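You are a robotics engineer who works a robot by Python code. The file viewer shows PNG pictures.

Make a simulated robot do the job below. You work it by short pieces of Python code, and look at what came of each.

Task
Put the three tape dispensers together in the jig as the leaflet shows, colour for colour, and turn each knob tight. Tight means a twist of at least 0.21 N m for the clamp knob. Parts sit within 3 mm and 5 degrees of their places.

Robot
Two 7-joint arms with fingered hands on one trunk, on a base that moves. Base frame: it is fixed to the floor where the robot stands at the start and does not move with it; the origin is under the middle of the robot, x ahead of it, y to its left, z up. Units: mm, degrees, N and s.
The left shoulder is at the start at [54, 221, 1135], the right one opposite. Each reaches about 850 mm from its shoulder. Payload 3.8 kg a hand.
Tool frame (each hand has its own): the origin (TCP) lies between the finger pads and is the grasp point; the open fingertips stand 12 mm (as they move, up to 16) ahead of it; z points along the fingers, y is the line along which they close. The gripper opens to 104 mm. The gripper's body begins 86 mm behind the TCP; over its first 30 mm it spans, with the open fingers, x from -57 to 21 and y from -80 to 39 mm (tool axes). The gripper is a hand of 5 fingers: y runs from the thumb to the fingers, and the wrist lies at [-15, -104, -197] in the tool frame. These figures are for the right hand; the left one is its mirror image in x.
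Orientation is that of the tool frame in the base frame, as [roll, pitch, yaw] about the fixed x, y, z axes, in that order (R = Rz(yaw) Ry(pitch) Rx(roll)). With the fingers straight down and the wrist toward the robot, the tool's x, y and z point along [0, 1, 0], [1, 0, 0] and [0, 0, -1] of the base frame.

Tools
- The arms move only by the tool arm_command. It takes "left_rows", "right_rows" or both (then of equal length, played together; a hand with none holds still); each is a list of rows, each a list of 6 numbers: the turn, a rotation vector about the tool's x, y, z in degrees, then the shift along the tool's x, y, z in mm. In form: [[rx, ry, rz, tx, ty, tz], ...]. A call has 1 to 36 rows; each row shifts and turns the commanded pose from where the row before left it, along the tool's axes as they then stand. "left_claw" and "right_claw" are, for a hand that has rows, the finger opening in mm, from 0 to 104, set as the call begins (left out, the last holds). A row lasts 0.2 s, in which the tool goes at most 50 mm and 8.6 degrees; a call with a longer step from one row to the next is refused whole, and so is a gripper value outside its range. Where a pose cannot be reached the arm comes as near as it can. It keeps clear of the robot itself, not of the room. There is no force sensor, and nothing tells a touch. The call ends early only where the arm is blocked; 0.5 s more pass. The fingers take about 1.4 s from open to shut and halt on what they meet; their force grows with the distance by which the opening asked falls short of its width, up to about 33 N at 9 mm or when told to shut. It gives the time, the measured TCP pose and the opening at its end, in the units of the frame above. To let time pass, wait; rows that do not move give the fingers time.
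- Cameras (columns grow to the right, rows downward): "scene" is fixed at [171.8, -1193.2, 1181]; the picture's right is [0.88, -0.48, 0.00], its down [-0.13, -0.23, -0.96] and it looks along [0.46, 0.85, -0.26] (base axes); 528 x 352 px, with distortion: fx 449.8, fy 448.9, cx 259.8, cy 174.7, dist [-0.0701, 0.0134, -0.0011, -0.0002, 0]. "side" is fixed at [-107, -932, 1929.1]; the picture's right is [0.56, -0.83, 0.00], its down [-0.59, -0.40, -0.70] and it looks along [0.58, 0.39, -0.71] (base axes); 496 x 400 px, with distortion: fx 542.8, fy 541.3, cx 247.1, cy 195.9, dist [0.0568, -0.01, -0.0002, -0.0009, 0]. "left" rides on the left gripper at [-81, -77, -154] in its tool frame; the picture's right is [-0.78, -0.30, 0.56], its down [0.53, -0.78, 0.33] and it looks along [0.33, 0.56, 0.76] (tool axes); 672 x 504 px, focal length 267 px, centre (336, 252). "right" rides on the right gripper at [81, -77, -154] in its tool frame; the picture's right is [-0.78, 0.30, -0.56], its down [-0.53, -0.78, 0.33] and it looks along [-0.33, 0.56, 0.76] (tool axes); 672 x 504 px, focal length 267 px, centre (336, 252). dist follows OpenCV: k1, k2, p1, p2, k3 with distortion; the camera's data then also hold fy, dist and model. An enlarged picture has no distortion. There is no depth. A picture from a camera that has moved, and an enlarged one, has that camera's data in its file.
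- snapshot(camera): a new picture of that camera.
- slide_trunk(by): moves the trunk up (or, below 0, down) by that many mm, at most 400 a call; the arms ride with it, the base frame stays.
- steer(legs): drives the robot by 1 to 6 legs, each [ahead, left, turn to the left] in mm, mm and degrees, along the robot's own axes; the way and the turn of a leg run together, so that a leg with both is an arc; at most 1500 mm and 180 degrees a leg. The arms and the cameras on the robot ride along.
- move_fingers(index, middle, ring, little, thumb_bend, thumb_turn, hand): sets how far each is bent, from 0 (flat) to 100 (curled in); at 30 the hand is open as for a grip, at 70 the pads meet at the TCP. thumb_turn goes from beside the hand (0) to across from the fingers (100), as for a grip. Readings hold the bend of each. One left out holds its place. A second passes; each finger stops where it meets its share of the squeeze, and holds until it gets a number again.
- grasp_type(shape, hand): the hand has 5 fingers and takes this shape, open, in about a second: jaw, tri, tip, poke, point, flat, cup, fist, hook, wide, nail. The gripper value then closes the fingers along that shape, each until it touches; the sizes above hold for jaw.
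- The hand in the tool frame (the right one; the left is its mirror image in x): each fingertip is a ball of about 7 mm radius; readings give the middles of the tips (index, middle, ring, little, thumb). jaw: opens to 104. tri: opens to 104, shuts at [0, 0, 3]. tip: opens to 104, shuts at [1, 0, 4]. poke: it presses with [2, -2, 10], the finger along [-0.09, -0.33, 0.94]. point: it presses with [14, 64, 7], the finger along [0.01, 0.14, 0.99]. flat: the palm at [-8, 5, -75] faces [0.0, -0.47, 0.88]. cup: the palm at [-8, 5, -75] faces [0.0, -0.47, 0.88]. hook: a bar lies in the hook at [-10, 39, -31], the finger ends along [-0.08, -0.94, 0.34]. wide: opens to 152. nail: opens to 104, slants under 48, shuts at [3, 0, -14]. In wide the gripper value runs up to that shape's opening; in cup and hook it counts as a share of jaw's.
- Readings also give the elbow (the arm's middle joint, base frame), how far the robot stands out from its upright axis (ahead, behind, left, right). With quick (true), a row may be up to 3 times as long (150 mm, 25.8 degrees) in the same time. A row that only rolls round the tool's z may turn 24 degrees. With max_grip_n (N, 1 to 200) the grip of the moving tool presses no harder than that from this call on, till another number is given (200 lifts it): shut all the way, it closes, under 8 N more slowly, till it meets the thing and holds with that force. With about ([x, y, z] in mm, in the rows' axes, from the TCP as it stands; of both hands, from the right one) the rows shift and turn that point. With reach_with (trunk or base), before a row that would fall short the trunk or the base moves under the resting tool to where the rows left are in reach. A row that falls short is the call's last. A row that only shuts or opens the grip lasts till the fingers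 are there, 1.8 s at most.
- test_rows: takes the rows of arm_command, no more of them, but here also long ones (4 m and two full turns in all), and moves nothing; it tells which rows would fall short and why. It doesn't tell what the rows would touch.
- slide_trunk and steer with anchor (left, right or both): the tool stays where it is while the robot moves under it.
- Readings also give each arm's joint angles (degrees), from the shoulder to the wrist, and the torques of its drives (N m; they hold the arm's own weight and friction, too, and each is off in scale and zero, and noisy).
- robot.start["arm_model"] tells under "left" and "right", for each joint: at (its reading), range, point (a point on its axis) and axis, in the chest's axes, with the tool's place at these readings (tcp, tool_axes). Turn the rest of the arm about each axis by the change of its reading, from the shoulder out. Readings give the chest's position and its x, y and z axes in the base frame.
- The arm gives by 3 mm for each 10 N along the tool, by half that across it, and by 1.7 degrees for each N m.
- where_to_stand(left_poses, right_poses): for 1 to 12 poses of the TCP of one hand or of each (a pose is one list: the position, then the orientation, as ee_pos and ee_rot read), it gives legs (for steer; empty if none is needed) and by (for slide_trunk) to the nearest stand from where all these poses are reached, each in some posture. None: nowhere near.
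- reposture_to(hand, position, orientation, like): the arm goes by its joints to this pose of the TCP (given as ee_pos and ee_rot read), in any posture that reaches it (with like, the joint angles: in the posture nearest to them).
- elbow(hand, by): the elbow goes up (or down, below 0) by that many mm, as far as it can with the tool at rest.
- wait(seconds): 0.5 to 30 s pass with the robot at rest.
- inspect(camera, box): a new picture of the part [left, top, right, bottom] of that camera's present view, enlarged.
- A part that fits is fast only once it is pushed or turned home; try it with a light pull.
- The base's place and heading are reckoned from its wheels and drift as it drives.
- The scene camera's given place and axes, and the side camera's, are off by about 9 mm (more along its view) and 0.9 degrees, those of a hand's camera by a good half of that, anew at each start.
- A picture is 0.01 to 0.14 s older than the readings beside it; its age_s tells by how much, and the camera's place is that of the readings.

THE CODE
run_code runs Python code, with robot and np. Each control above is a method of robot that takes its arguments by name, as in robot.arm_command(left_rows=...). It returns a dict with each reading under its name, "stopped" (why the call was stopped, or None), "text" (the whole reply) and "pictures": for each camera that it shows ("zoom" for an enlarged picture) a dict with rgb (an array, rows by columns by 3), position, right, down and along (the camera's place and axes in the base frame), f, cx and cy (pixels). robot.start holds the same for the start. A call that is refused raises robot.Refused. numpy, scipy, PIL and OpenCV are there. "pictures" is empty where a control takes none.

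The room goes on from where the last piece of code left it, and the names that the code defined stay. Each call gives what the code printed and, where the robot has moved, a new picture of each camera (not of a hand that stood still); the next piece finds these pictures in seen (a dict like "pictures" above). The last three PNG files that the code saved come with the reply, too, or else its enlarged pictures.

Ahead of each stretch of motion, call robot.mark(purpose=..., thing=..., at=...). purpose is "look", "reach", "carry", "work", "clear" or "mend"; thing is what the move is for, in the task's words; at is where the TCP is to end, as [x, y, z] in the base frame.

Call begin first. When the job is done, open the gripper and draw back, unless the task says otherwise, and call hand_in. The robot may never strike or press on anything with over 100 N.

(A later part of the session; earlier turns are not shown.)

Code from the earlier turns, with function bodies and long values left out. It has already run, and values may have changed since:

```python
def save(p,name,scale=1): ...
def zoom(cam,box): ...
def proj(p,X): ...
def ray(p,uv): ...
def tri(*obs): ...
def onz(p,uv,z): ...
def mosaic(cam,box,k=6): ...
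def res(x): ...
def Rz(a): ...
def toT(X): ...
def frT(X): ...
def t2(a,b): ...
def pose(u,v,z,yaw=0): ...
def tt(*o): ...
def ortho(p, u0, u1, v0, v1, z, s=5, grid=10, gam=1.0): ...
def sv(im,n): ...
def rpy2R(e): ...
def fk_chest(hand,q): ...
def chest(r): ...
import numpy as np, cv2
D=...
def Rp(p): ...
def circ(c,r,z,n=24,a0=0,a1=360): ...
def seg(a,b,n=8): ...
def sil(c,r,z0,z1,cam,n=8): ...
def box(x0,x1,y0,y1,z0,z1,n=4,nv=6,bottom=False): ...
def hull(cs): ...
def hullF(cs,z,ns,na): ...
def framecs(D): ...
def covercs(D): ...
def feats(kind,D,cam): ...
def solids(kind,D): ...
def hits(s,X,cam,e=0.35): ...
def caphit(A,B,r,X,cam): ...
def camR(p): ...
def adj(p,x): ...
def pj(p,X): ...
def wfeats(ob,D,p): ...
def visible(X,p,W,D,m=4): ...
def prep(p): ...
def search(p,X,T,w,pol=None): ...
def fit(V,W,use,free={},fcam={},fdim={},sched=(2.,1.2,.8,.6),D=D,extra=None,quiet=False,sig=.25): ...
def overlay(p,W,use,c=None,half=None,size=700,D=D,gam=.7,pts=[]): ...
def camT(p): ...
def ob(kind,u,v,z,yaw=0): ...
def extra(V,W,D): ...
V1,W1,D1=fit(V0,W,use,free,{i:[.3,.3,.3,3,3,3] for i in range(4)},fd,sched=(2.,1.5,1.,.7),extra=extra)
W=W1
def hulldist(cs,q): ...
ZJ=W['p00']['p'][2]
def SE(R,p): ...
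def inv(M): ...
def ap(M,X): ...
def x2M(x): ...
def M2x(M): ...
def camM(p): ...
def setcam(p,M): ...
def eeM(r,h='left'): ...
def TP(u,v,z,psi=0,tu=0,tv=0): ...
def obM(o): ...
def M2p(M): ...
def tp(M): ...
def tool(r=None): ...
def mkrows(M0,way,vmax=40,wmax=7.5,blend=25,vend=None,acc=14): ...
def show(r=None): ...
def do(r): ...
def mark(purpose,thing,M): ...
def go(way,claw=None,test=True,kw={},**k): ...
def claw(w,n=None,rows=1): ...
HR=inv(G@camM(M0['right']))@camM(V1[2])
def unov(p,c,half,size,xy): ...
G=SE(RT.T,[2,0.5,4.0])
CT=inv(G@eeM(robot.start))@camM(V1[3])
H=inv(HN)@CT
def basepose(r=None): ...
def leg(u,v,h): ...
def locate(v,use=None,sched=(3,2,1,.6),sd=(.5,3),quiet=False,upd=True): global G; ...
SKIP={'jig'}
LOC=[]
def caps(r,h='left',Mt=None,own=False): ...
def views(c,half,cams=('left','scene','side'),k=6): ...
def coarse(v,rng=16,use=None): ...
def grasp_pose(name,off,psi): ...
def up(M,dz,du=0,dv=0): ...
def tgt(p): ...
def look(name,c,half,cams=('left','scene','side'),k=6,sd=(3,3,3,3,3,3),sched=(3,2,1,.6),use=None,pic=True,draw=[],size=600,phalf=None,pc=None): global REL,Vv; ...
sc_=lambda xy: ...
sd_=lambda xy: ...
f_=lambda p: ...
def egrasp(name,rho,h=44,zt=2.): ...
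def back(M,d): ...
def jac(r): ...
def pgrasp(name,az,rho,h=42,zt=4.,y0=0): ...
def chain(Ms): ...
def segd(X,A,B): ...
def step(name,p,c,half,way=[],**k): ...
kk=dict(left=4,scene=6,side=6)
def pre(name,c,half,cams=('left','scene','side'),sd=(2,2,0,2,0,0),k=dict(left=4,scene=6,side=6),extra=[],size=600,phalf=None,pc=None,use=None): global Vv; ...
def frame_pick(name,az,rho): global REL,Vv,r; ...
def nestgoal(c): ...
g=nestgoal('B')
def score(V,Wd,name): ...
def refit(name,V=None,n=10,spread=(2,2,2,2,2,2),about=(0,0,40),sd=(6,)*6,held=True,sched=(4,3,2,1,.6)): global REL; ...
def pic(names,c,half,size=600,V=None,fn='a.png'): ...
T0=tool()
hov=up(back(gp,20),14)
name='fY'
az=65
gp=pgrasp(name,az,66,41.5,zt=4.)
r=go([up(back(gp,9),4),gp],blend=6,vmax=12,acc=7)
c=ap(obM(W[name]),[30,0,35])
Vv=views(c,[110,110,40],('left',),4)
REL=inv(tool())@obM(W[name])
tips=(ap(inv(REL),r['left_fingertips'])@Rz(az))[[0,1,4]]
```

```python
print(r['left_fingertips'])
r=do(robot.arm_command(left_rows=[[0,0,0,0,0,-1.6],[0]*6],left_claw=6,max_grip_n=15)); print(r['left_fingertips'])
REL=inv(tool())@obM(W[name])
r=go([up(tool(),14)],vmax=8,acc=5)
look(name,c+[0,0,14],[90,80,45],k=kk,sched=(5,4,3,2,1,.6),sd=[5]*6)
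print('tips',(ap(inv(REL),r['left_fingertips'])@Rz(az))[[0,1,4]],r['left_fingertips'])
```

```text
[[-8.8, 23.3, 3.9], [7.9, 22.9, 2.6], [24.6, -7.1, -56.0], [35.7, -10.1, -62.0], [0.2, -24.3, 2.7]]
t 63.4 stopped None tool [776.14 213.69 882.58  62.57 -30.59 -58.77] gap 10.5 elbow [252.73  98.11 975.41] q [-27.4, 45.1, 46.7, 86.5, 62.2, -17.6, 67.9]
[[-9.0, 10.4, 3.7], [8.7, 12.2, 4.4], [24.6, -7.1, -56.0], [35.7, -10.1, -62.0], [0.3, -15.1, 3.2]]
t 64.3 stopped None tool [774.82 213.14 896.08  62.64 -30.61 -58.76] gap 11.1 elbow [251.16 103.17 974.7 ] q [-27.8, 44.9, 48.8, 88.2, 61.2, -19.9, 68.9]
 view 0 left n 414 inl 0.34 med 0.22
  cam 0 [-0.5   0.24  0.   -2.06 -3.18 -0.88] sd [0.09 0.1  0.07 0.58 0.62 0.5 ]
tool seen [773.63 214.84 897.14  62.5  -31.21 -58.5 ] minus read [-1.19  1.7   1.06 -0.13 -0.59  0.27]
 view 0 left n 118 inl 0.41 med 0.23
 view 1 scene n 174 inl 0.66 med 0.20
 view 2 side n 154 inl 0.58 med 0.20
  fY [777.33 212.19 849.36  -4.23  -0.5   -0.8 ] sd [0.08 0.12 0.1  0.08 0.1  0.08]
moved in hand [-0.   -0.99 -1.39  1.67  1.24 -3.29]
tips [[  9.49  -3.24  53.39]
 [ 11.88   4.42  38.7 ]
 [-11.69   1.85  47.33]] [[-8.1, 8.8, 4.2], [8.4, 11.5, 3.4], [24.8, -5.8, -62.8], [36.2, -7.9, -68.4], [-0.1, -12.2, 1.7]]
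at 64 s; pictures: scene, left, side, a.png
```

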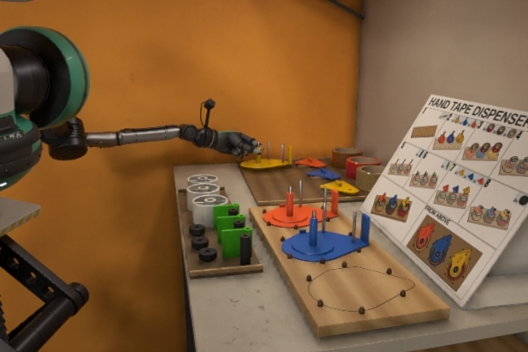

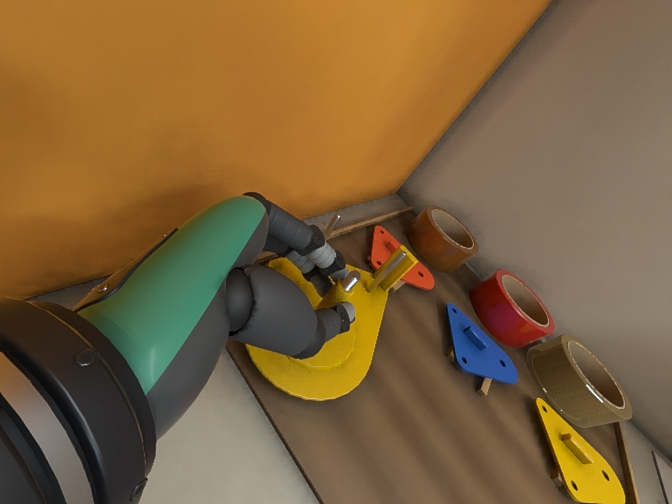

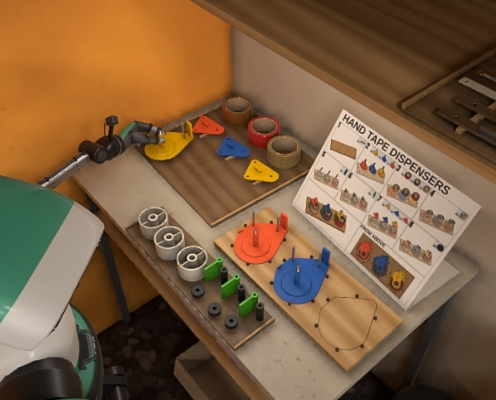

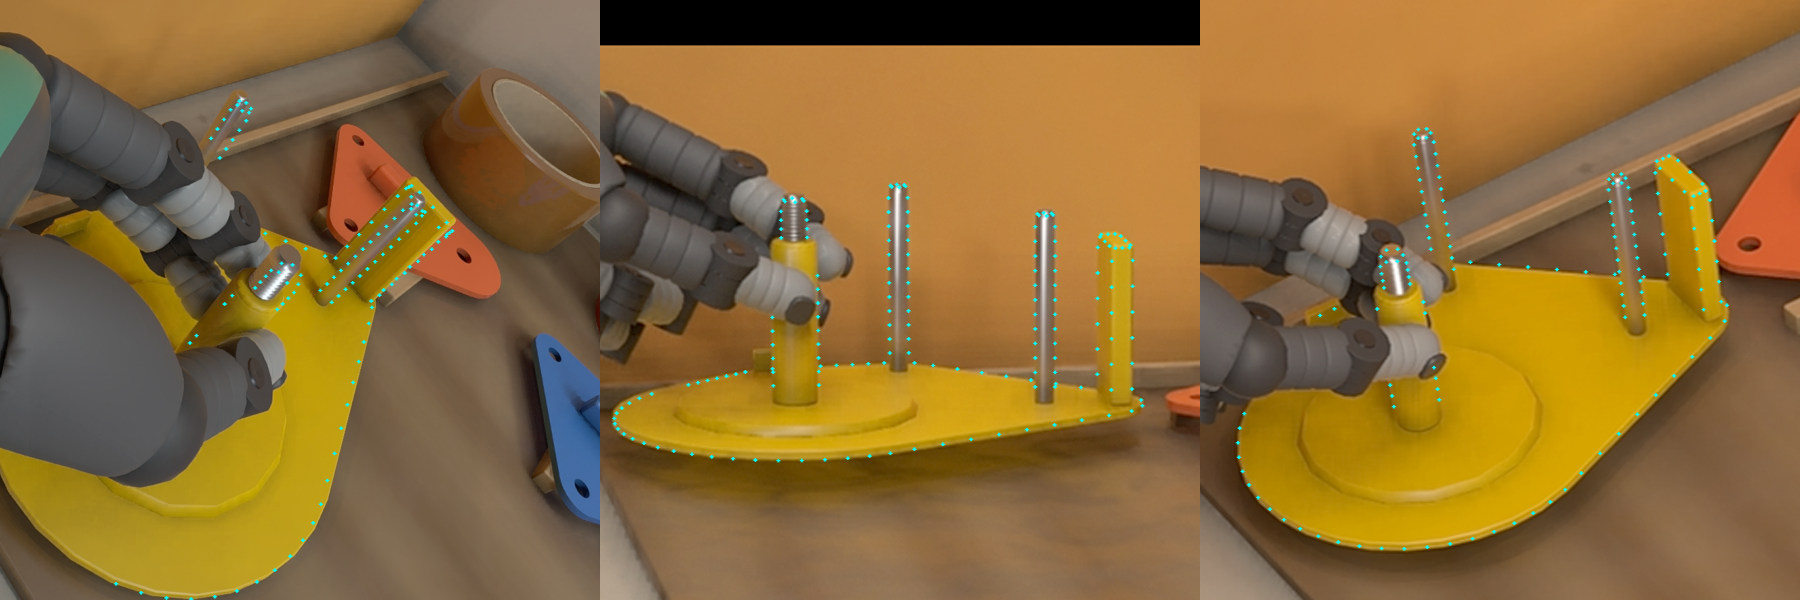

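```python
def inl(v,use):
    s=0;n=0
    for nm in use:
        X,T=wfeats(W[nm],D,v); ok=visible(X,v,W,D)
        if ok.sum()<2: continue
        k=v['f']/np.mean((X[ok]-v['position'])@v['along']); q,nn,wt=search(v,X[ok],T[ok],max(2,round(.7*k)),W[nm]['pol'][ok] if 'pol' in W[nm] else None); d=np.abs(((pj(v,X[ok])-q)*nn).sum(1))/k
        s+=((wt>0)&(d<.35)).sum(); n+=ok.sum()
    return s/max(n,1),n
def locate(v,use=None,sched=None,sd=(.4,2.5),quiet=True,upd=True,good=.68):
    global G
    use=use or [n for n in W if n not in SKIP]
    use=[n for n in use if visible(wfeats(W[n],D,v)[0],v,{},D).sum()>1]
    rng=np.random.default_rng(0); best=(-1,)
    for i in range(9):
        v1=adj(v,np.r_[0,0,0,rng.normal(size=3)*1.5*(i>0)])
        V,_,_=fit([v1],W,use,fcam={0:[sd[0]]*3+[sd[1]]*3},sched=(3,2,1.5,1,.6),quiet=True); s,n=inl(V[0],use)
        if s>best[0]: best=(s,n,V[0])
        if best[0]>good: break
    v2=best[2]; Tw=camM(v2)@inv(CT)
    print('located: inl %.2f n %d tries %d'%(best[0],best[1],i+1),'tool',tp(Tw),'minus read',tp(Tw)-tp(G@eeM(v['r'])))
    LOC.append((camM(v2),v['given'],eeM(v['r']),v['r']['robot x, y, heading'],v['r']['left_joint angles']))
    if upd: G=Tw@inv(eeM(v['r']))
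    return v2
G=LOC[-2][0]@inv(CT)@inv(LOC[-2][2]); LOC.pop()
Vv[0]=locate(setcam(Vv[0],tool()@CT),use=[n for n in W if n not in SKIP and n!='fY'])
refit('fY',n=4); pic(['fY'],c+[0,0,14],90)
print('tips',(ap(inv(REL),r['left_fingertips'])@Rz(az))[[0,1,4]])
# noise of the readings
for a,b,e,bp,q in LOC: print(M2x(inv(CT)@inv(e)@b@H),' G:',M2p(a@inv(CT)@inv(e))[3:],(a@inv(CT))[:3,3]-ap(LOC[1][0]@inv(CT)@inv(LOC[1][2]),e[:3,3]),(a@inv(CT))[:3,3]-ap(LOC[1][0]@inv(H)@inv(LOC[1][1]),(b@H@inv(CT))[:3,3]))
```

```text
located: inl 0.86 n 404 tries 1 tool [775.42 212.57 893.44  62.48 -30.55 -58.6 ] minus read [ 0.6  -0.57 -2.65 -0.16  0.06  0.16]
refit fY [777.04 211.29 849.5   -4.22  -0.73  -0.88] score 0.51
tips [[  9.15  -5.79  49.56]
 [ 11.68   1.99  34.96]
 [-11.98  -0.76  43.28]]
[ 0.06  0.01  0.16  0.67 -0.62  0.82]  G: [16.16  0.02  0.04] [-0.03 -1.3   1.07] [-0.23 -0.92 -0.97]
[ 0.1  -0.21  0.03  1.14 -0.3   0.8 ]  G: [16.07  0.   -0.13] [ 0.  0. -0.] [ 0. -0.  0.]
[ 0.12  0.01  0.07 -0.45 -1.11  1.68]  G: [16.08  0.02 -0.09] [0.93 1.15 0.03] [-0.35  0.78 -0.11]
[ 0.11  0.05  0.16 -0.09 -0.56  2.62]  G: [16.07  0.14  0.14] [0.44 0.24 0.97] [-1.01 -0.61  1.04]
[0.23 0.01 0.27 1.06 0.76 1.36]  G: [15.99  0.09  0.02] [ 1.18  1.   -0.26] [2.06 0.5  0.87]
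[ 0.2  -0.13  0.16  0.44 -0.39  1.68]  G: [16.09  0.   -0.06] [1.64 1.22 0.56] [ 1.62 -0.25  1.38]
[ 0.1  -0.08 -0.02 -0.05  1.14 -0.62]  G: [16.21  0.03 -0.01] [0.27 0.03 0.22] [ 1.96 -0.22 -1.13]
[ 0.2  -0.16  0.27  1.2  -0.12  1.05]  G: [15.96  0.17 -0.07] [ 2.06  1.34 -0.69] [ 2.17  0.65 -0.08]
[ 0.13  0.1   0.16 -0.19  1.03  0.66]  G: [16.01 -0.03  0.1 ] [ 0.41  0.34 -0.42] [ 1.45 -0.38 -0.49]
[ 0.19 -0.03  0.14  1.61  0.4   0.41]  G: [16.1   0.08  0.05] [0.7  0.59 0.36] [0.22 0.39 0.26]
[ 0.18 -0.08  0.1   1.    2.83 -0.43]  G: [16.1   0.08  0.01] [ 0.38 -0.25 -0.45] [2.11 0.97 0.12]
[ 0.17  0.    0.15 -0.76  0.83  1.9 ]  G: [16.09  0.02  0.04] [-0.33  0.9  -0.33] [ 1.04 -1.29 -0.04]
[ 0.28 -0.11  0.11  1.34  0.62  0.53]  G: [16.15 -0.03 -0.17] [-0.64  1.6   0.22] [-0.99  1.69 -1.46]
[-0.01 -0.11  0.16  1.54  0.5   1.75]  G: [16.09 -0.11  0.04] [-0.42  1.24 -0.48] [-1.11  1.81 -0.94]
[ 0.2  -0.04  0.26 -0.29  0.77  1.22]  G: [16.04 -0.01 -0.09] [ 0.11  0.98 -0.6 ] [ 0.32  0.04 -1.09]
[ 0.12 -0.15  0.28  1.12 -0.68  1.82]  G: [16.07  0.07  0.08] [-0.42  1.61  0.75] [-1.72  1.01  0.13]
[ 0.02 -0.1   0.23  1.3   0.87  3.43]  G: [16.11  0.09  0.08] [ 0.25  1.55 -1.08] [-1.2   2.29  0.38]
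[ 0.23 -0.04  0.09 -1.15  0.81  2.55]  G: [16.07 -0.02  0.03] [ 0.04  1.97 -1.23] [-0.45  0.44  0.07]
[ 0.32 -0.13  0.11  0.23  1.73  3.72]  G: [16.18 -0.05  0.04] [-0.08  0.32 -0.8 ] [-1.75 -0.19  0.32]
[0.12 0.02 0.   0.1  0.82 0.57]  G: [16.08 -0.05  0.03] [-0.76  1.29 -0.03] [-0.27  1.23 -1.37]
[ 0.24 -0.05  0.14  1.27  1.16  1.  ]  G: [16.07  0.05 -0.  ] [ 0.21  1.28 -0.43] [ 0.1   1.94 -1.65]
[ 0.29  0.04 -0.05 -0.2   1.31  0.69]  G: [16.13  0.01 -0.13] [-0.35  1.37  0.76] [0.11 1.04 1.15]
[ 0.12  0.02  0.12 -0.28  0.49  1.52]  G: [16.13 -0.13 -0.11] [-0.35  2.61  1.  ] [-0.31  1.83  1.81]
[ 0.13 -0.02  0.13  1.41  0.55  2.72]  G: [16.05  0.07 -0.02] [ 0.25  2.08 -1.65] [-1.59  2.01 -0.82]
at 64 s; pictures: a.png
```

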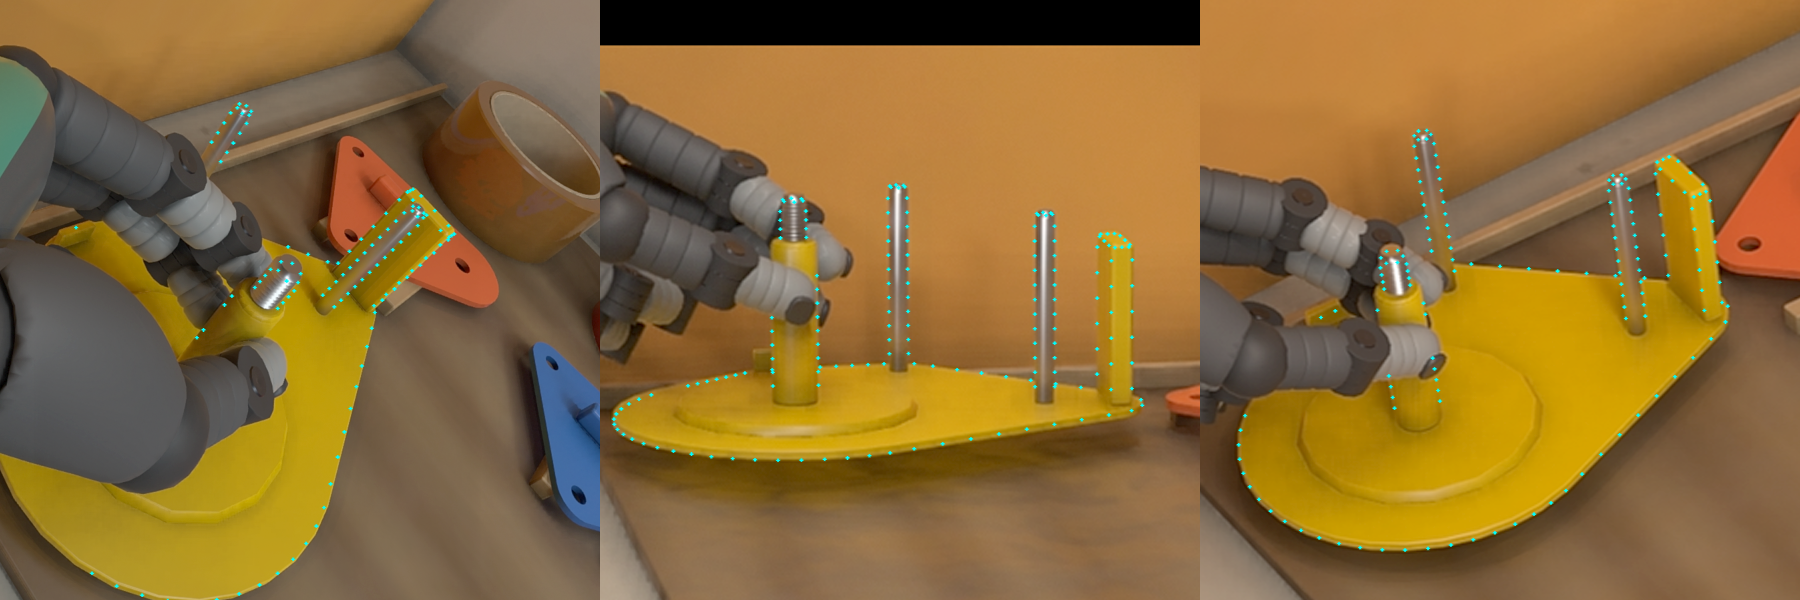

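```python
g=nestgoal('Y'); T0=tool(); T1=tgt(g); mark('carry','yellow frame',T1)
r=step('fY',g+[0,0,19,0,0,0],[760,-564,890],[100,100,45],way=[up(T0,60,-10,-70),up(T0,97,-25,-260),up(T1,95,0,20),up(T1,55)],vmax=46,acc=11,blend=25,k=kk,sched=(4,3,2,1,.6))
refit('fY',n=6); pic(['fY'],[760,-564,890],100); print('tips',(ap(inv(REL),r['left_fingertips'])@Rz(az))[[0,1,4]])
```

```text
t 69.4 stopped None tool [ 741.13 -564.74  911.91   66.19  -25.78  -59.44] gap 9.7 elbow [ 469.82 -265.35  964.27] q [59.5, -4.3, -66.4, 70.5, -27.1, -100.9, 160.4]
located: inl 0.78 n 128 tries 1 tool [ 741.35 -566.48  913.96   66.3   -25.71  -59.62] minus read [ 0.22 -1.74  2.05  0.11  0.08 -0.18]
 view 0 left n 128 inl 0.84 med 0.15
 view 1 scene n 161 inl 0.63 med 0.19
 view 2 side n 142 inl 0.80 med 0.15
  fY [ 743.77 -568.25  869.34   -0.63   -1.93   -2.67] sd [0.1  0.09 0.12 0.06 0.09 0.09]
moved in hand [-2.02 -2.68 -0.46  1.42 -1.21 -0.65]
arm: asked [ -34.67 -775.99   22.69    4.21    5.11   -1.18] error [ 0.6  -3.06 -2.16 -0.39 -0.27  0.16]
part error [ 2.02 -4.19 -2.82 -0.78 -1.93 -2.67]
torques [13.82, -4.64, 5.35, 4.77, -1.12, 0.04, -0.17]
refit fY [ 743.51 -568.22  870.36   -0.69   -2.19   -1.94] score 0.66
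tips [[  8.64  -5.87  50.49]
 [ 11.47   1.98  34.98]
 [-12.34  -1.37  42.65]]
at 69 s; pictures: scene, left, side, a.png
```

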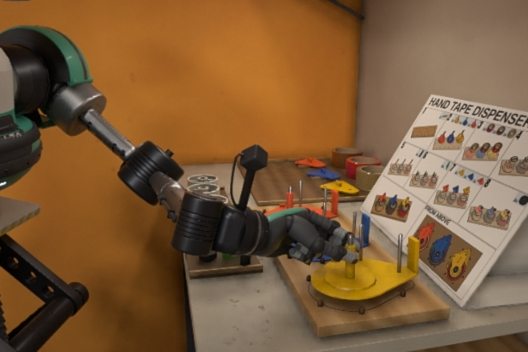

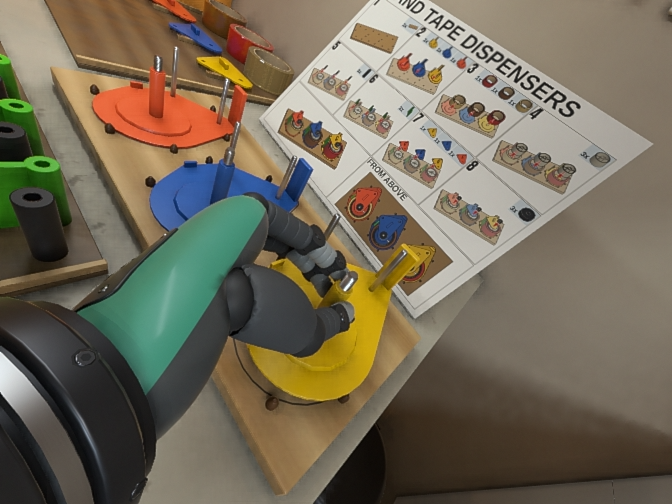

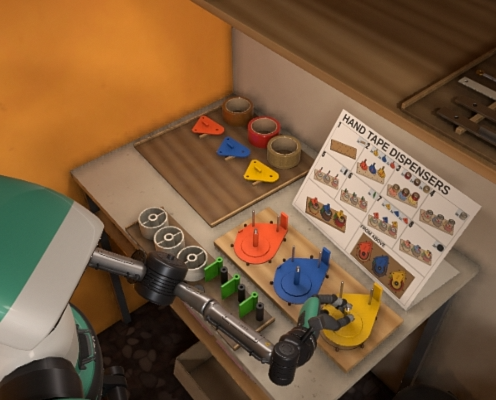

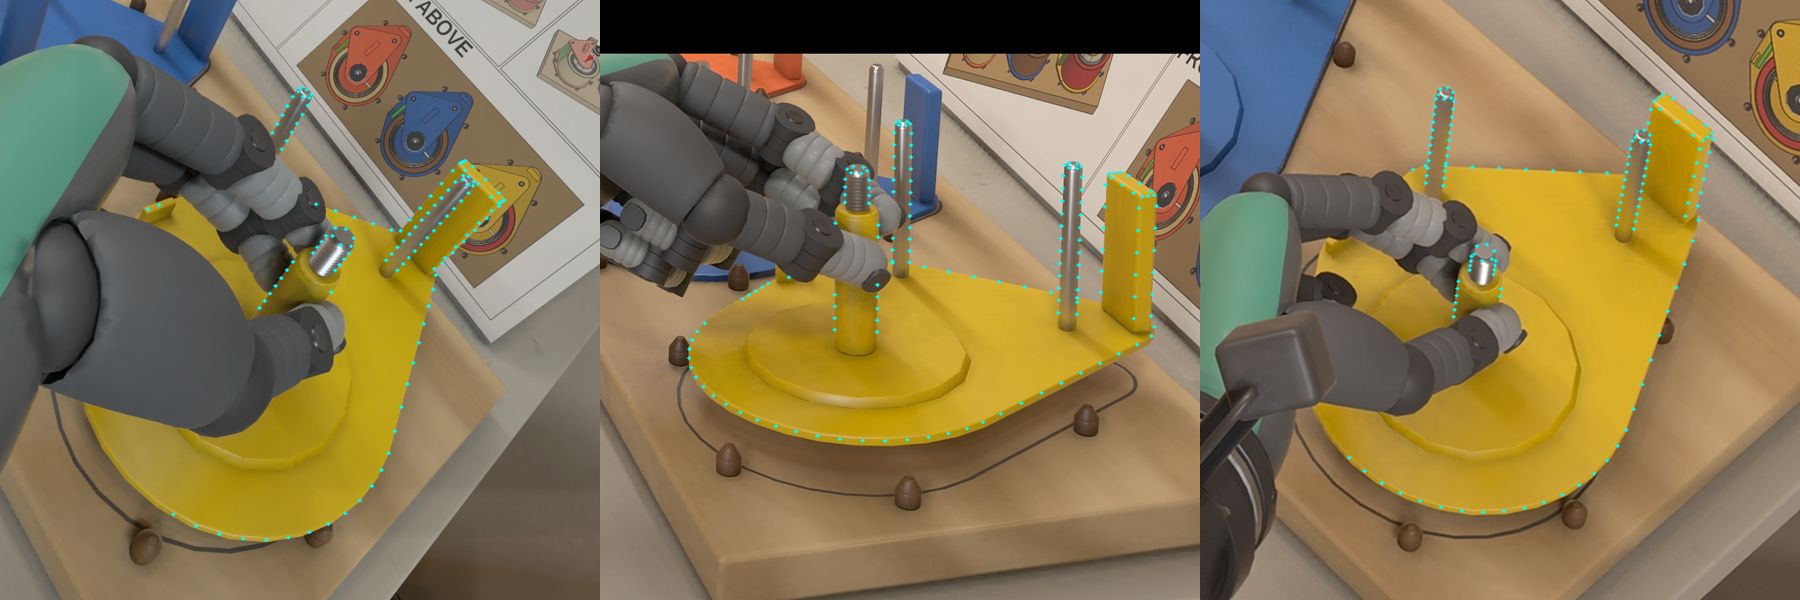

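```python
r=step('fY',g+[0,0,8,0,0,0],[760,-564,885],[100,100,45],way=[tgt(g+[0,0,14,0,0,0])],vmax=10,acc=9,blend=4,k=kk,sched=(3,2,1,.6))
```

```text
t 70.2 stopped None tool [ 742.05 -563.05  904.66   66.67  -22.76  -57.97] gap 9.4 elbow [ 473.03 -267.26  973.8 ] q [62.0, -4.5, -69.2, 68.4, -22.5, -103.0, 160.9]
located: inl 0.87 n 134 tries 1 tool [ 741.51 -563.45  905.41   66.61  -22.81  -57.98] minus read [-0.54 -0.4   0.75 -0.06 -0.05 -0.  ]
 view 0 left n 126 inl 0.86 med 0.13
 view 1 scene n 153 inl 0.90 med 0.10
 view 2 side n 140 inl 0.83 med 0.19
  fY [ 741.21 -564.04  862.13   -0.     -0.85    1.43] sd [0.08 0.09 0.1  0.06 0.08 0.08]
moved in hand [-0.95  1.49 -0.47 -1.03 -0.6   0.41]
arm: asked [-0.28  2.48 -9.12  0.06  2.51  1.81] error [ 0.44  0.55  0.57  0.25  0.38 -0.17]
part error [-0.54  0.02  0.97 -0.15 -0.85  1.43]
torques [14.1, -4.1, 5.79, 4.57, -1.19, -0.15, -0.15]
at 70 s; pictures: scene, left, side, a.png
```

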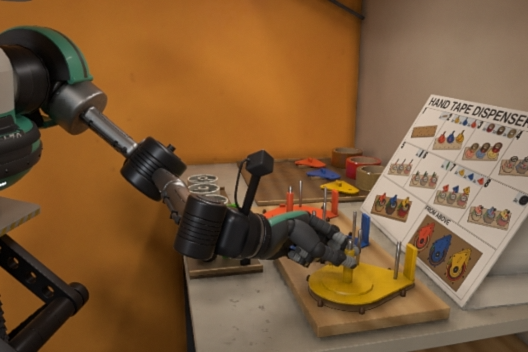

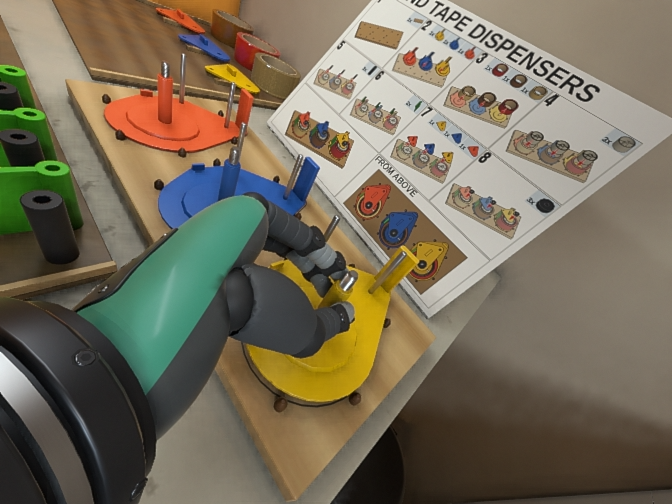

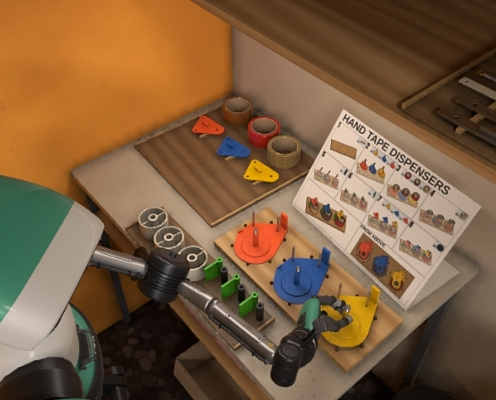

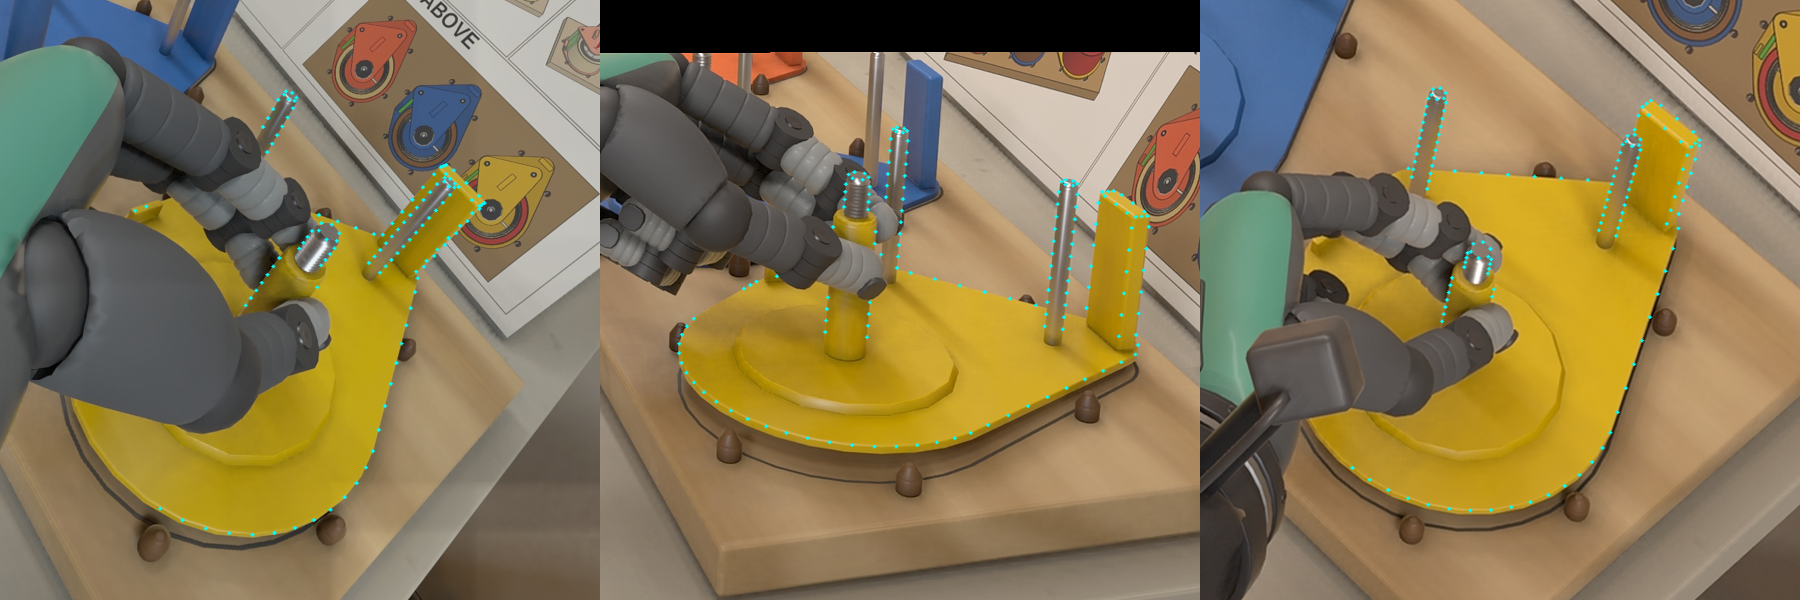

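```python
r=step('fY',g+[0,0,-0.3,0,0,0],[760,-564,880],[100,100,40],way=[tgt(g+[0,0,5,0,0,0])],vmax=6,acc=5,blend=2,k=kk)
```

```text
t 71.1 stopped None tool [ 740.78 -564.81  897.81   65.78  -22.45  -59.34] gap 9.4 elbow [ 480.95 -269.42  987.49] q [64.8, -4.2, -75.2, 66.2, -18.2, -103.3, 165.1]
located: inl 0.91 n 117 tries 1 tool [ 740.59 -564.28  896.89   65.8   -22.44  -59.24] minus read [-0.2   0.53 -0.91  0.02  0.01  0.1 ]
 view 0 left n 122 inl 0.89 med 0.14
 view 1 scene n 152 inl 0.88 med 0.09
 view 2 side n 137 inl 0.88 med 0.17
  fY [ 741.47 -564.03  853.37   -0.79    0.04   -0.01] sd [0.08 0.09 0.1  0.06 0.08 0.08]
moved in hand [-0.02  0.03 -0.81  0.07  0.16 -0.24]
arm: asked [-0.55 -0.67 -9.28 -0.65  0.47 -1.28] error [-0.38 -0.16  0.76 -0.16 -0.1   0.02]
part error [-0.27  0.03  0.51 -0.94  0.04 -0.01]
torques [14.33, -3.85, 5.62, 3.56, -0.85, -0.25, -0.22]
at 71 s; pictures: scene, left, side, a.png
```

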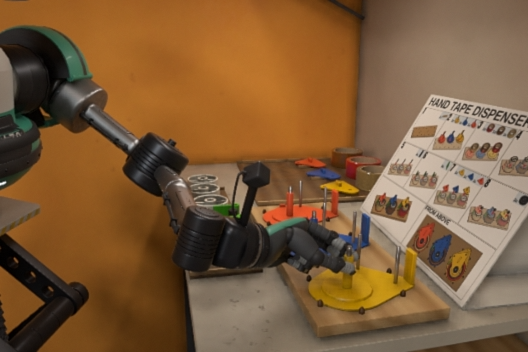

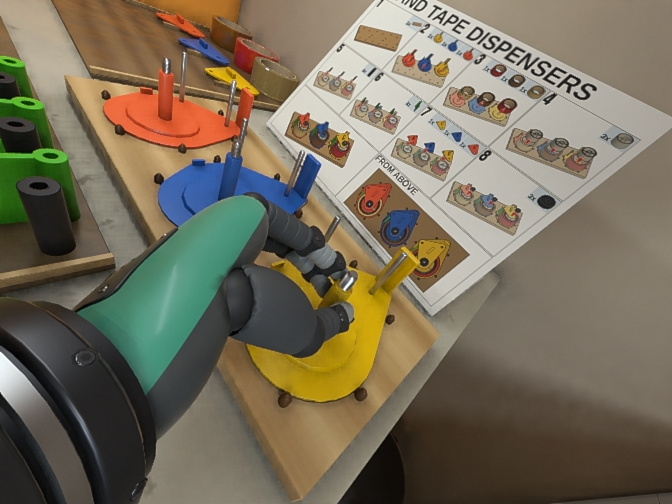

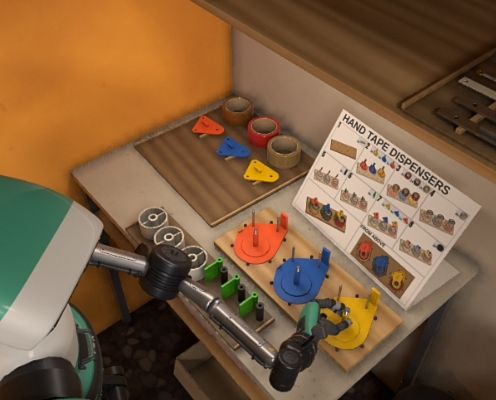

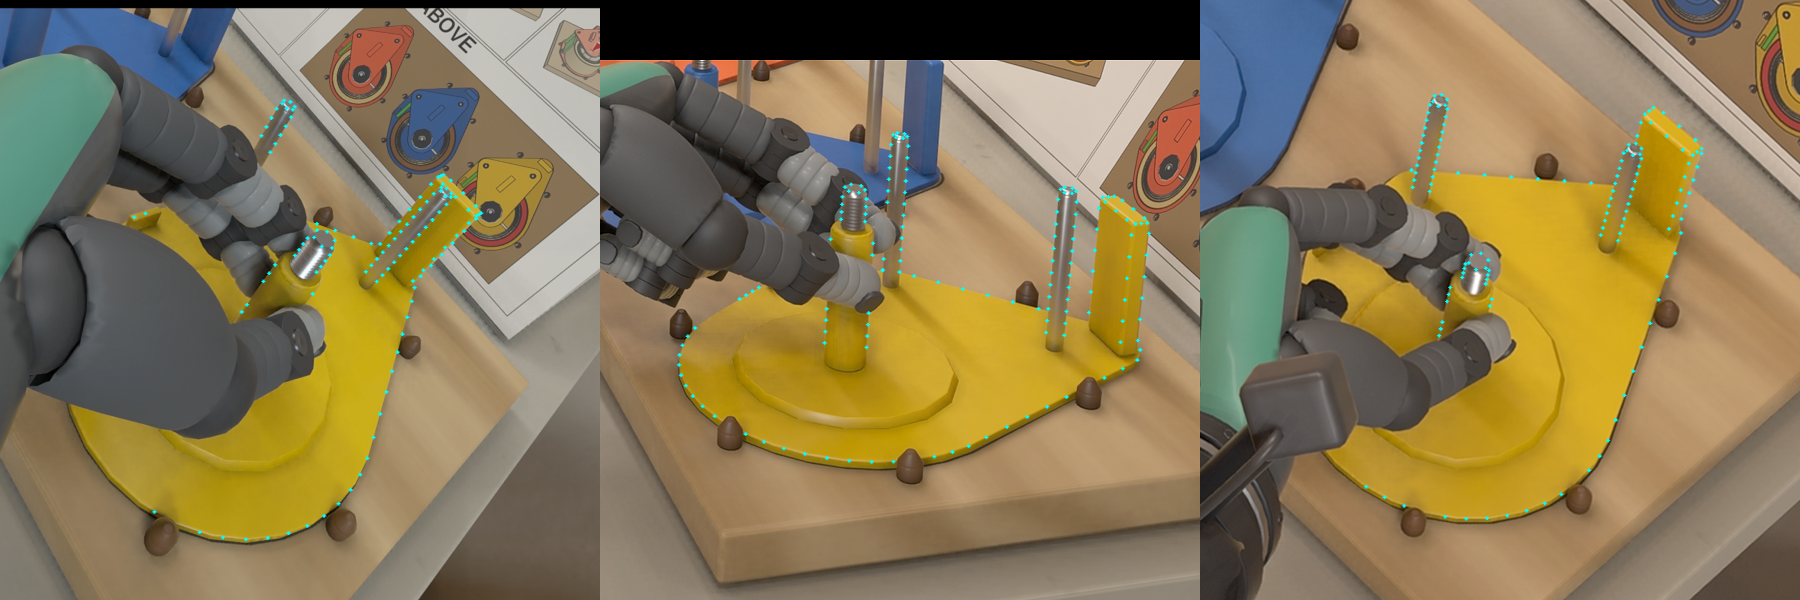

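```python
T0=tool(); mark('clear','yellow frame',up(back(T0,15),50))
r=claw(32)
def BM(b): return SE(Rz(b[2]),[b[0],b[1],0])
standR=(215,-150,-35)
want=TP(985,-45,995,8); now=BM(basepose())@inv(BM(standR))@want; print(tp(now))
mark('reach','clear tape roll',TP(1039,-45,882,8))
r=go([up(back(T0,18),25),up(back(T0,25),80),TP(780,-330,1010,35,-8,-20),now],claw=None,blend=25,vmax=44,acc=10)
print(leg(*standR), r['stands out'])
```

```text
t 72.8 stopped None tool [ 740.9  -564.29  896.59   65.79  -22.4   -59.15] gap 31.7 elbow [ 480.95 -268.88  987.06] q [64.8, -4.1, -75.1, 66.2, -18.2, -103.3, 165.0]
[858.21 -18.13 995.    23.42   0.     0.  ]
t 77.5 stopped None tool [856.21 -16.47 995.58  23.52  -0.14   0.07] gap 31.7 elbow [ 462.85   72.7  1097.36] q [67.3, 70.3, -40.7, 84.5, 49.6, -83.4, 48.0]
[-16.6, 187.9, -15.4] [615.0, 383.0, 597.0, 539.0]
at 77 s; pictures: scene, left, side
```

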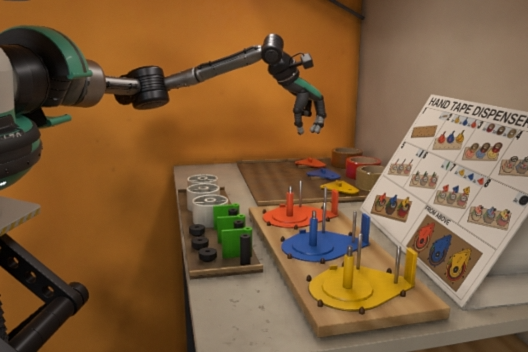

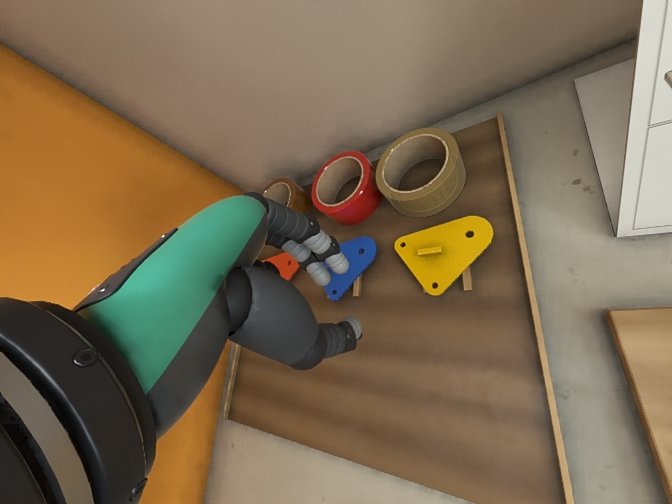

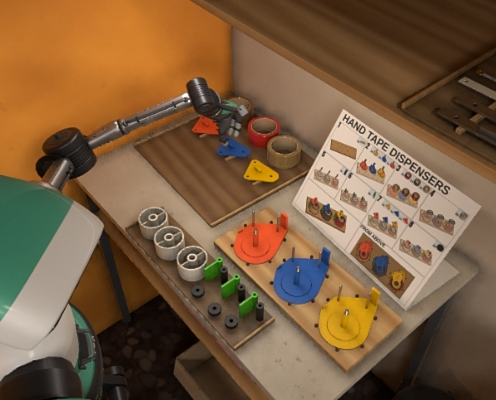

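```python
Vs=views([780,-413,880],[100,220,40],cams=('scene','side'))
_,W2,_=fit(Vs,W,['fR','fB','fY'],{n:[2,2,1,2,1,1] for n in('fR','fB','fY')},sched=(2,1,.6))
_,W2,_=fit(Vs,{**W2,**{n:dict(W2[n],p=np.r_[W2[n]['p'][:2],ZJ+.05,W2[n]['p'][3],0,0]) for n in('fR','fB','fY')}},['fR','fB','fY'],{n:[2,2,0,2,0,0] for n in('fR','fB','fY')},sched=(1,.6))
for n in('fR','fB','fY'): W[n]=W2[n]
r=do(robot.steer(legs=[leg(*standR)])); print(basepose())
v=views([1000,30,860],[110,170,25],cams=('left',),k=3)[0]
v=locate(coarse(v)); print(basepose())
sv(overlay(v,W,list(W),size=1000),'a.png')
```

```text
view 0 scene n 513 inl 0.89 med 0.09
 view 1 side n 534 inl 0.89 med 0.11
  fR [ 741.42 -263.14  853.19    0.47   -0.01   -0.01] sd [0.08 0.13 0.11 0.08 0.08 0.07]
  fB [ 740.69 -413.84  853.29    0.76   -0.05   -0.01] sd [0.08 0.11 0.11 0.07 0.08 0.07]
  fY [ 742.33 -563.94  853.36   -0.58   -0.04   -0.02] sd [0.08 0.1  0.11 0.07 0.09 0.08]
 view 0 scene n 513 inl 0.89 med 0.09
 view 1 side n 534 inl 0.90 med 0.11
  fR [ 741.41 -263.15  853.21    0.47    0.      0.  ] sd [0.06 0.09 0.08]
  fB [ 740.71 -413.77  853.21    0.76    0.      0.  ] sd [0.06 0.08 0.07]
  fY [ 742.38 -563.84  853.21   -0.58    0.      0.  ] sd [0.06 0.07 0.07]
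t 79.6 stopped None tool [983.   -45.3  995.01   8.32  -0.18   0.  ] gap 31.7 elbow [ 624.22  146.09 1097.4 ] q [67.3, 70.3, -40.7, 84.5, 49.6, -83.4, 48.1]
[ 213.68 -161.6   -34.68]
coarse [ 9.69  1.    0.   -0.4 ] median score 3.05
located: inl 0.83 n 483 tries 1 tool [984.82 -46.24 995.11   8.02  -0.18  -0.02] minus read [ 1.82 -0.94  0.09 -0.3  -0.   -0.02]
[ 215.21 -158.55  -34.98]
at 80 s; pictures: scene, right, left, side, a.png
```

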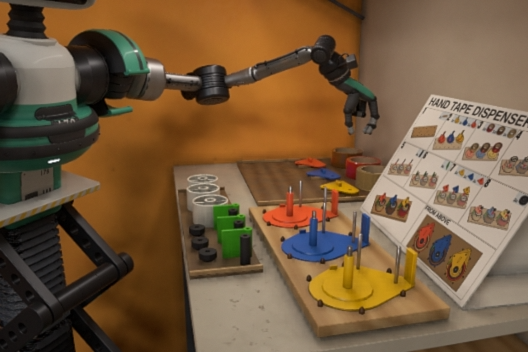

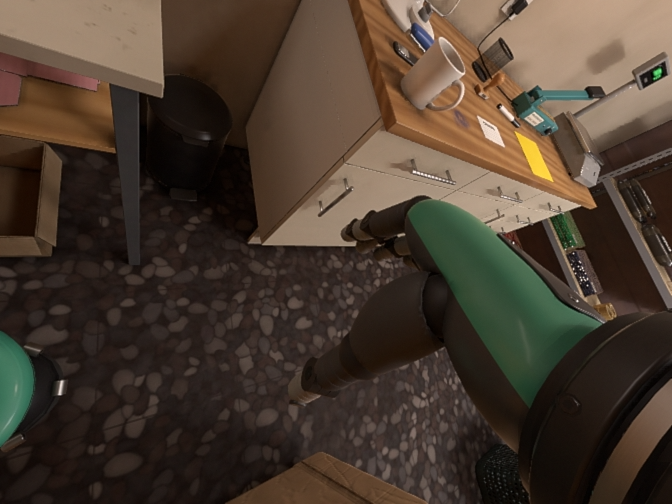

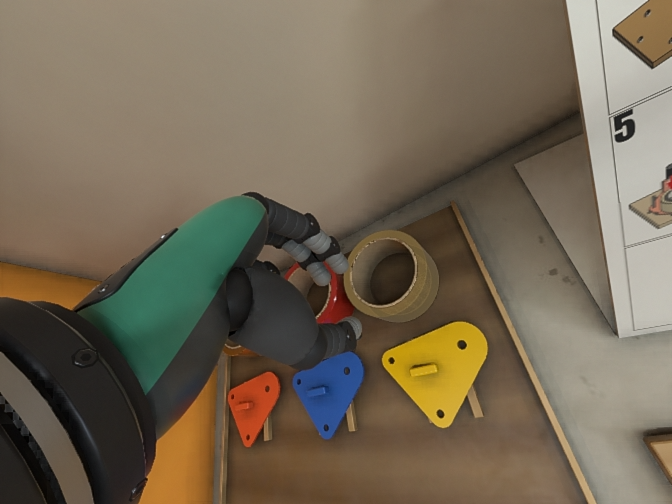

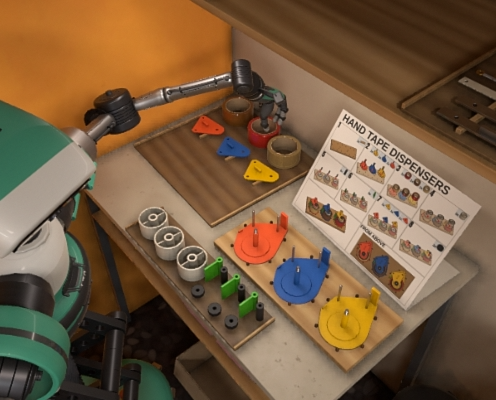

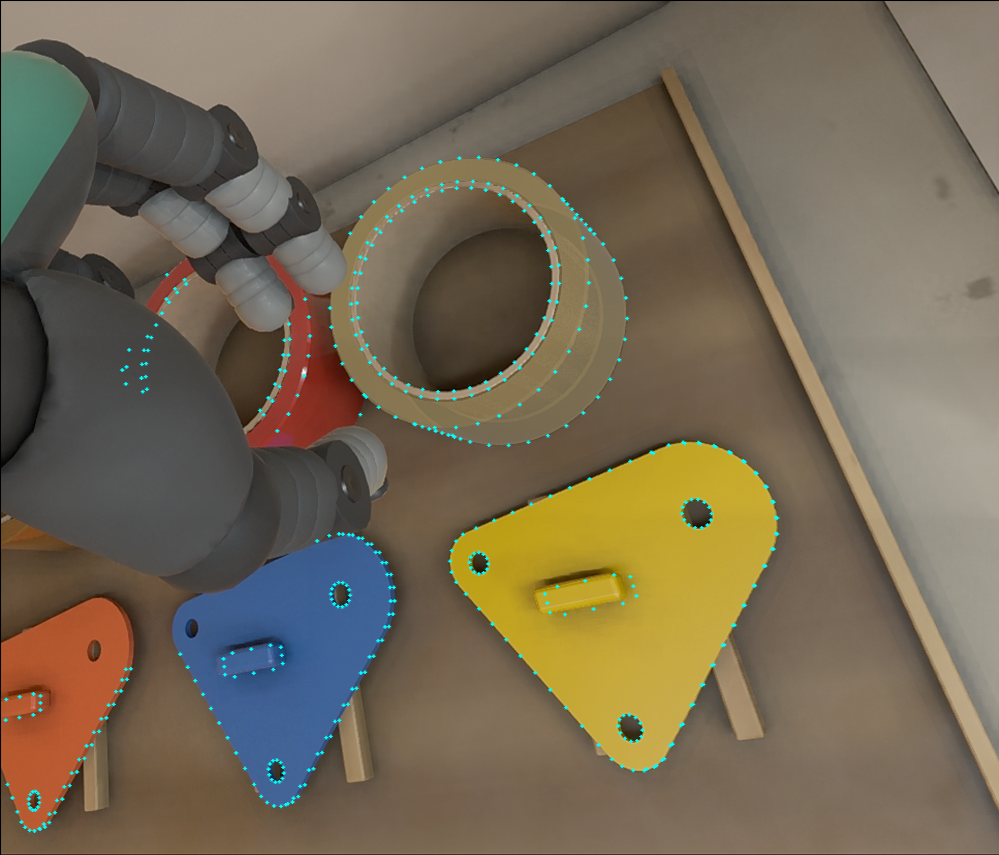

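```python
s_=1000/max(v['rgb'].shape[:2]); print('wall',onz(v,np.array((400,150))/s_,833),onz(v,np.array((660,6))/s_,833))
rr=seen['right']; rr=setcam(rr,G@camM(rr)@HR); print('box on the floor',[onz(rr,(320,452),z) for z in(0,200,400)],[onz(rr,(425,503),z) for z in(0,200,400)],onz(rr,(500,445),0))
VA=v
D2=dict(D,fin0=26.5,fin1=54.); _,_,D2=fit([v,V1[0],V1[1],V1[3]],W,['cY','cB','cR'],fdim=dict(fin0=3,fin1=3,finy=2,finw=1,finh=2),D=D2,sched=(1.5,1,.6)); D.update(D2)
def rollgrasp(name,psi):
    p=W[name]['p']; return TP(p[0],p[1],p[2]+D['roll_h']-3.5,psi)@SE(np.eye(3),[-1.2,0,0])
gp=rollgrasp('tTan',8); mark('reach','clear tape roll',gp)
r=do(robot.grasp_type(shape='wide',hand='left'))
hov=up(gp,22)
r=go([up(gp,60,-8,0),hov],claw=120,blend=20,vmax=25,acc=9)
pre('tTan',[1020,-20,870],[100,110,30],sd=(2,2,0,0,0,0),phalf=90,pc=[1039,-45,885]); print('arm error',tp(tool())-tp(hov)); print(r['left_fingertips'])
```

```text
wall [1138.37  -24.03  833.  ] [1140.82 -151.2   833.  ]
box on the floor [array([ -284.91, -1227.3 ,     0.  ]), array([ -199.92, -1123.08,   200.  ]), array([ -114.93, -1018.86,   400.  ])] [array([ -705.99, -1744.05,     0.  ]), array([ -547.11, -1549.16,   200.  ]), array([ -388.24, -1354.26,   400.  ])] [ -757.51 -2528.64     0.  ]
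 view 0 left n 285 inl 0.92 med 0.07
 view 1 side n 387 inl 0.90 med 0.05
 view 2 scene n 356 inl 0.83 med 0.07
 view 3 left n 363 inl 0.83 med 0.04
   {'fin0': 27.35, 'fin1': 54.65, 'finy': 16.37, 'finw': 4.05, 'finh': 13.56}
t 80.5 stopped None tool [983.37 -46.65 995.71   8.02  -0.08  -0.  ] gap 148.7 elbow [ 625.27  149.12 1099.17] q [67.3, 70.3, -40.7, 84.5, 49.6, -83.4, 48.1]
t 82.5 stopped None tool [1038.47  -47.97  902.29    8.02   -0.08   -0.  ] gap 119.5 elbow [ 641.2   105.94 1063.77] q [64.6, 60.4, -43.1, 66.1, 43.9, -69.9, 43.4]
located: inl 0.78 n 392 tries 1 tool [1039.37  -47.11  902.15    8.04   -0.14    0.1 ] minus read [ 0.9   0.86 -0.14  0.02 -0.06  0.1 ]
 view 0 left n 130 inl 0.84 med 0.10
 view 1 scene n 157 inl 0.45 med 0.29
 view 2 side n 122 inl 0.76 med 0.22
  tTan [1039.12  -45.23  838.08    0.      0.      0.  ] sd [0.05 0.06]
arm error [ 0.13 -0.7  -1.97  0.04 -0.14  0.1 ]
[[-6.1, 67.2, -1.9], [11.6, 66.5, -0.4], [28.5, 67.5, -3.9], [42.5, 64.7, -24.7], [-0.4, -66.9, -2.6]]
at 83 s; pictures: scene, left, side, a.png
```

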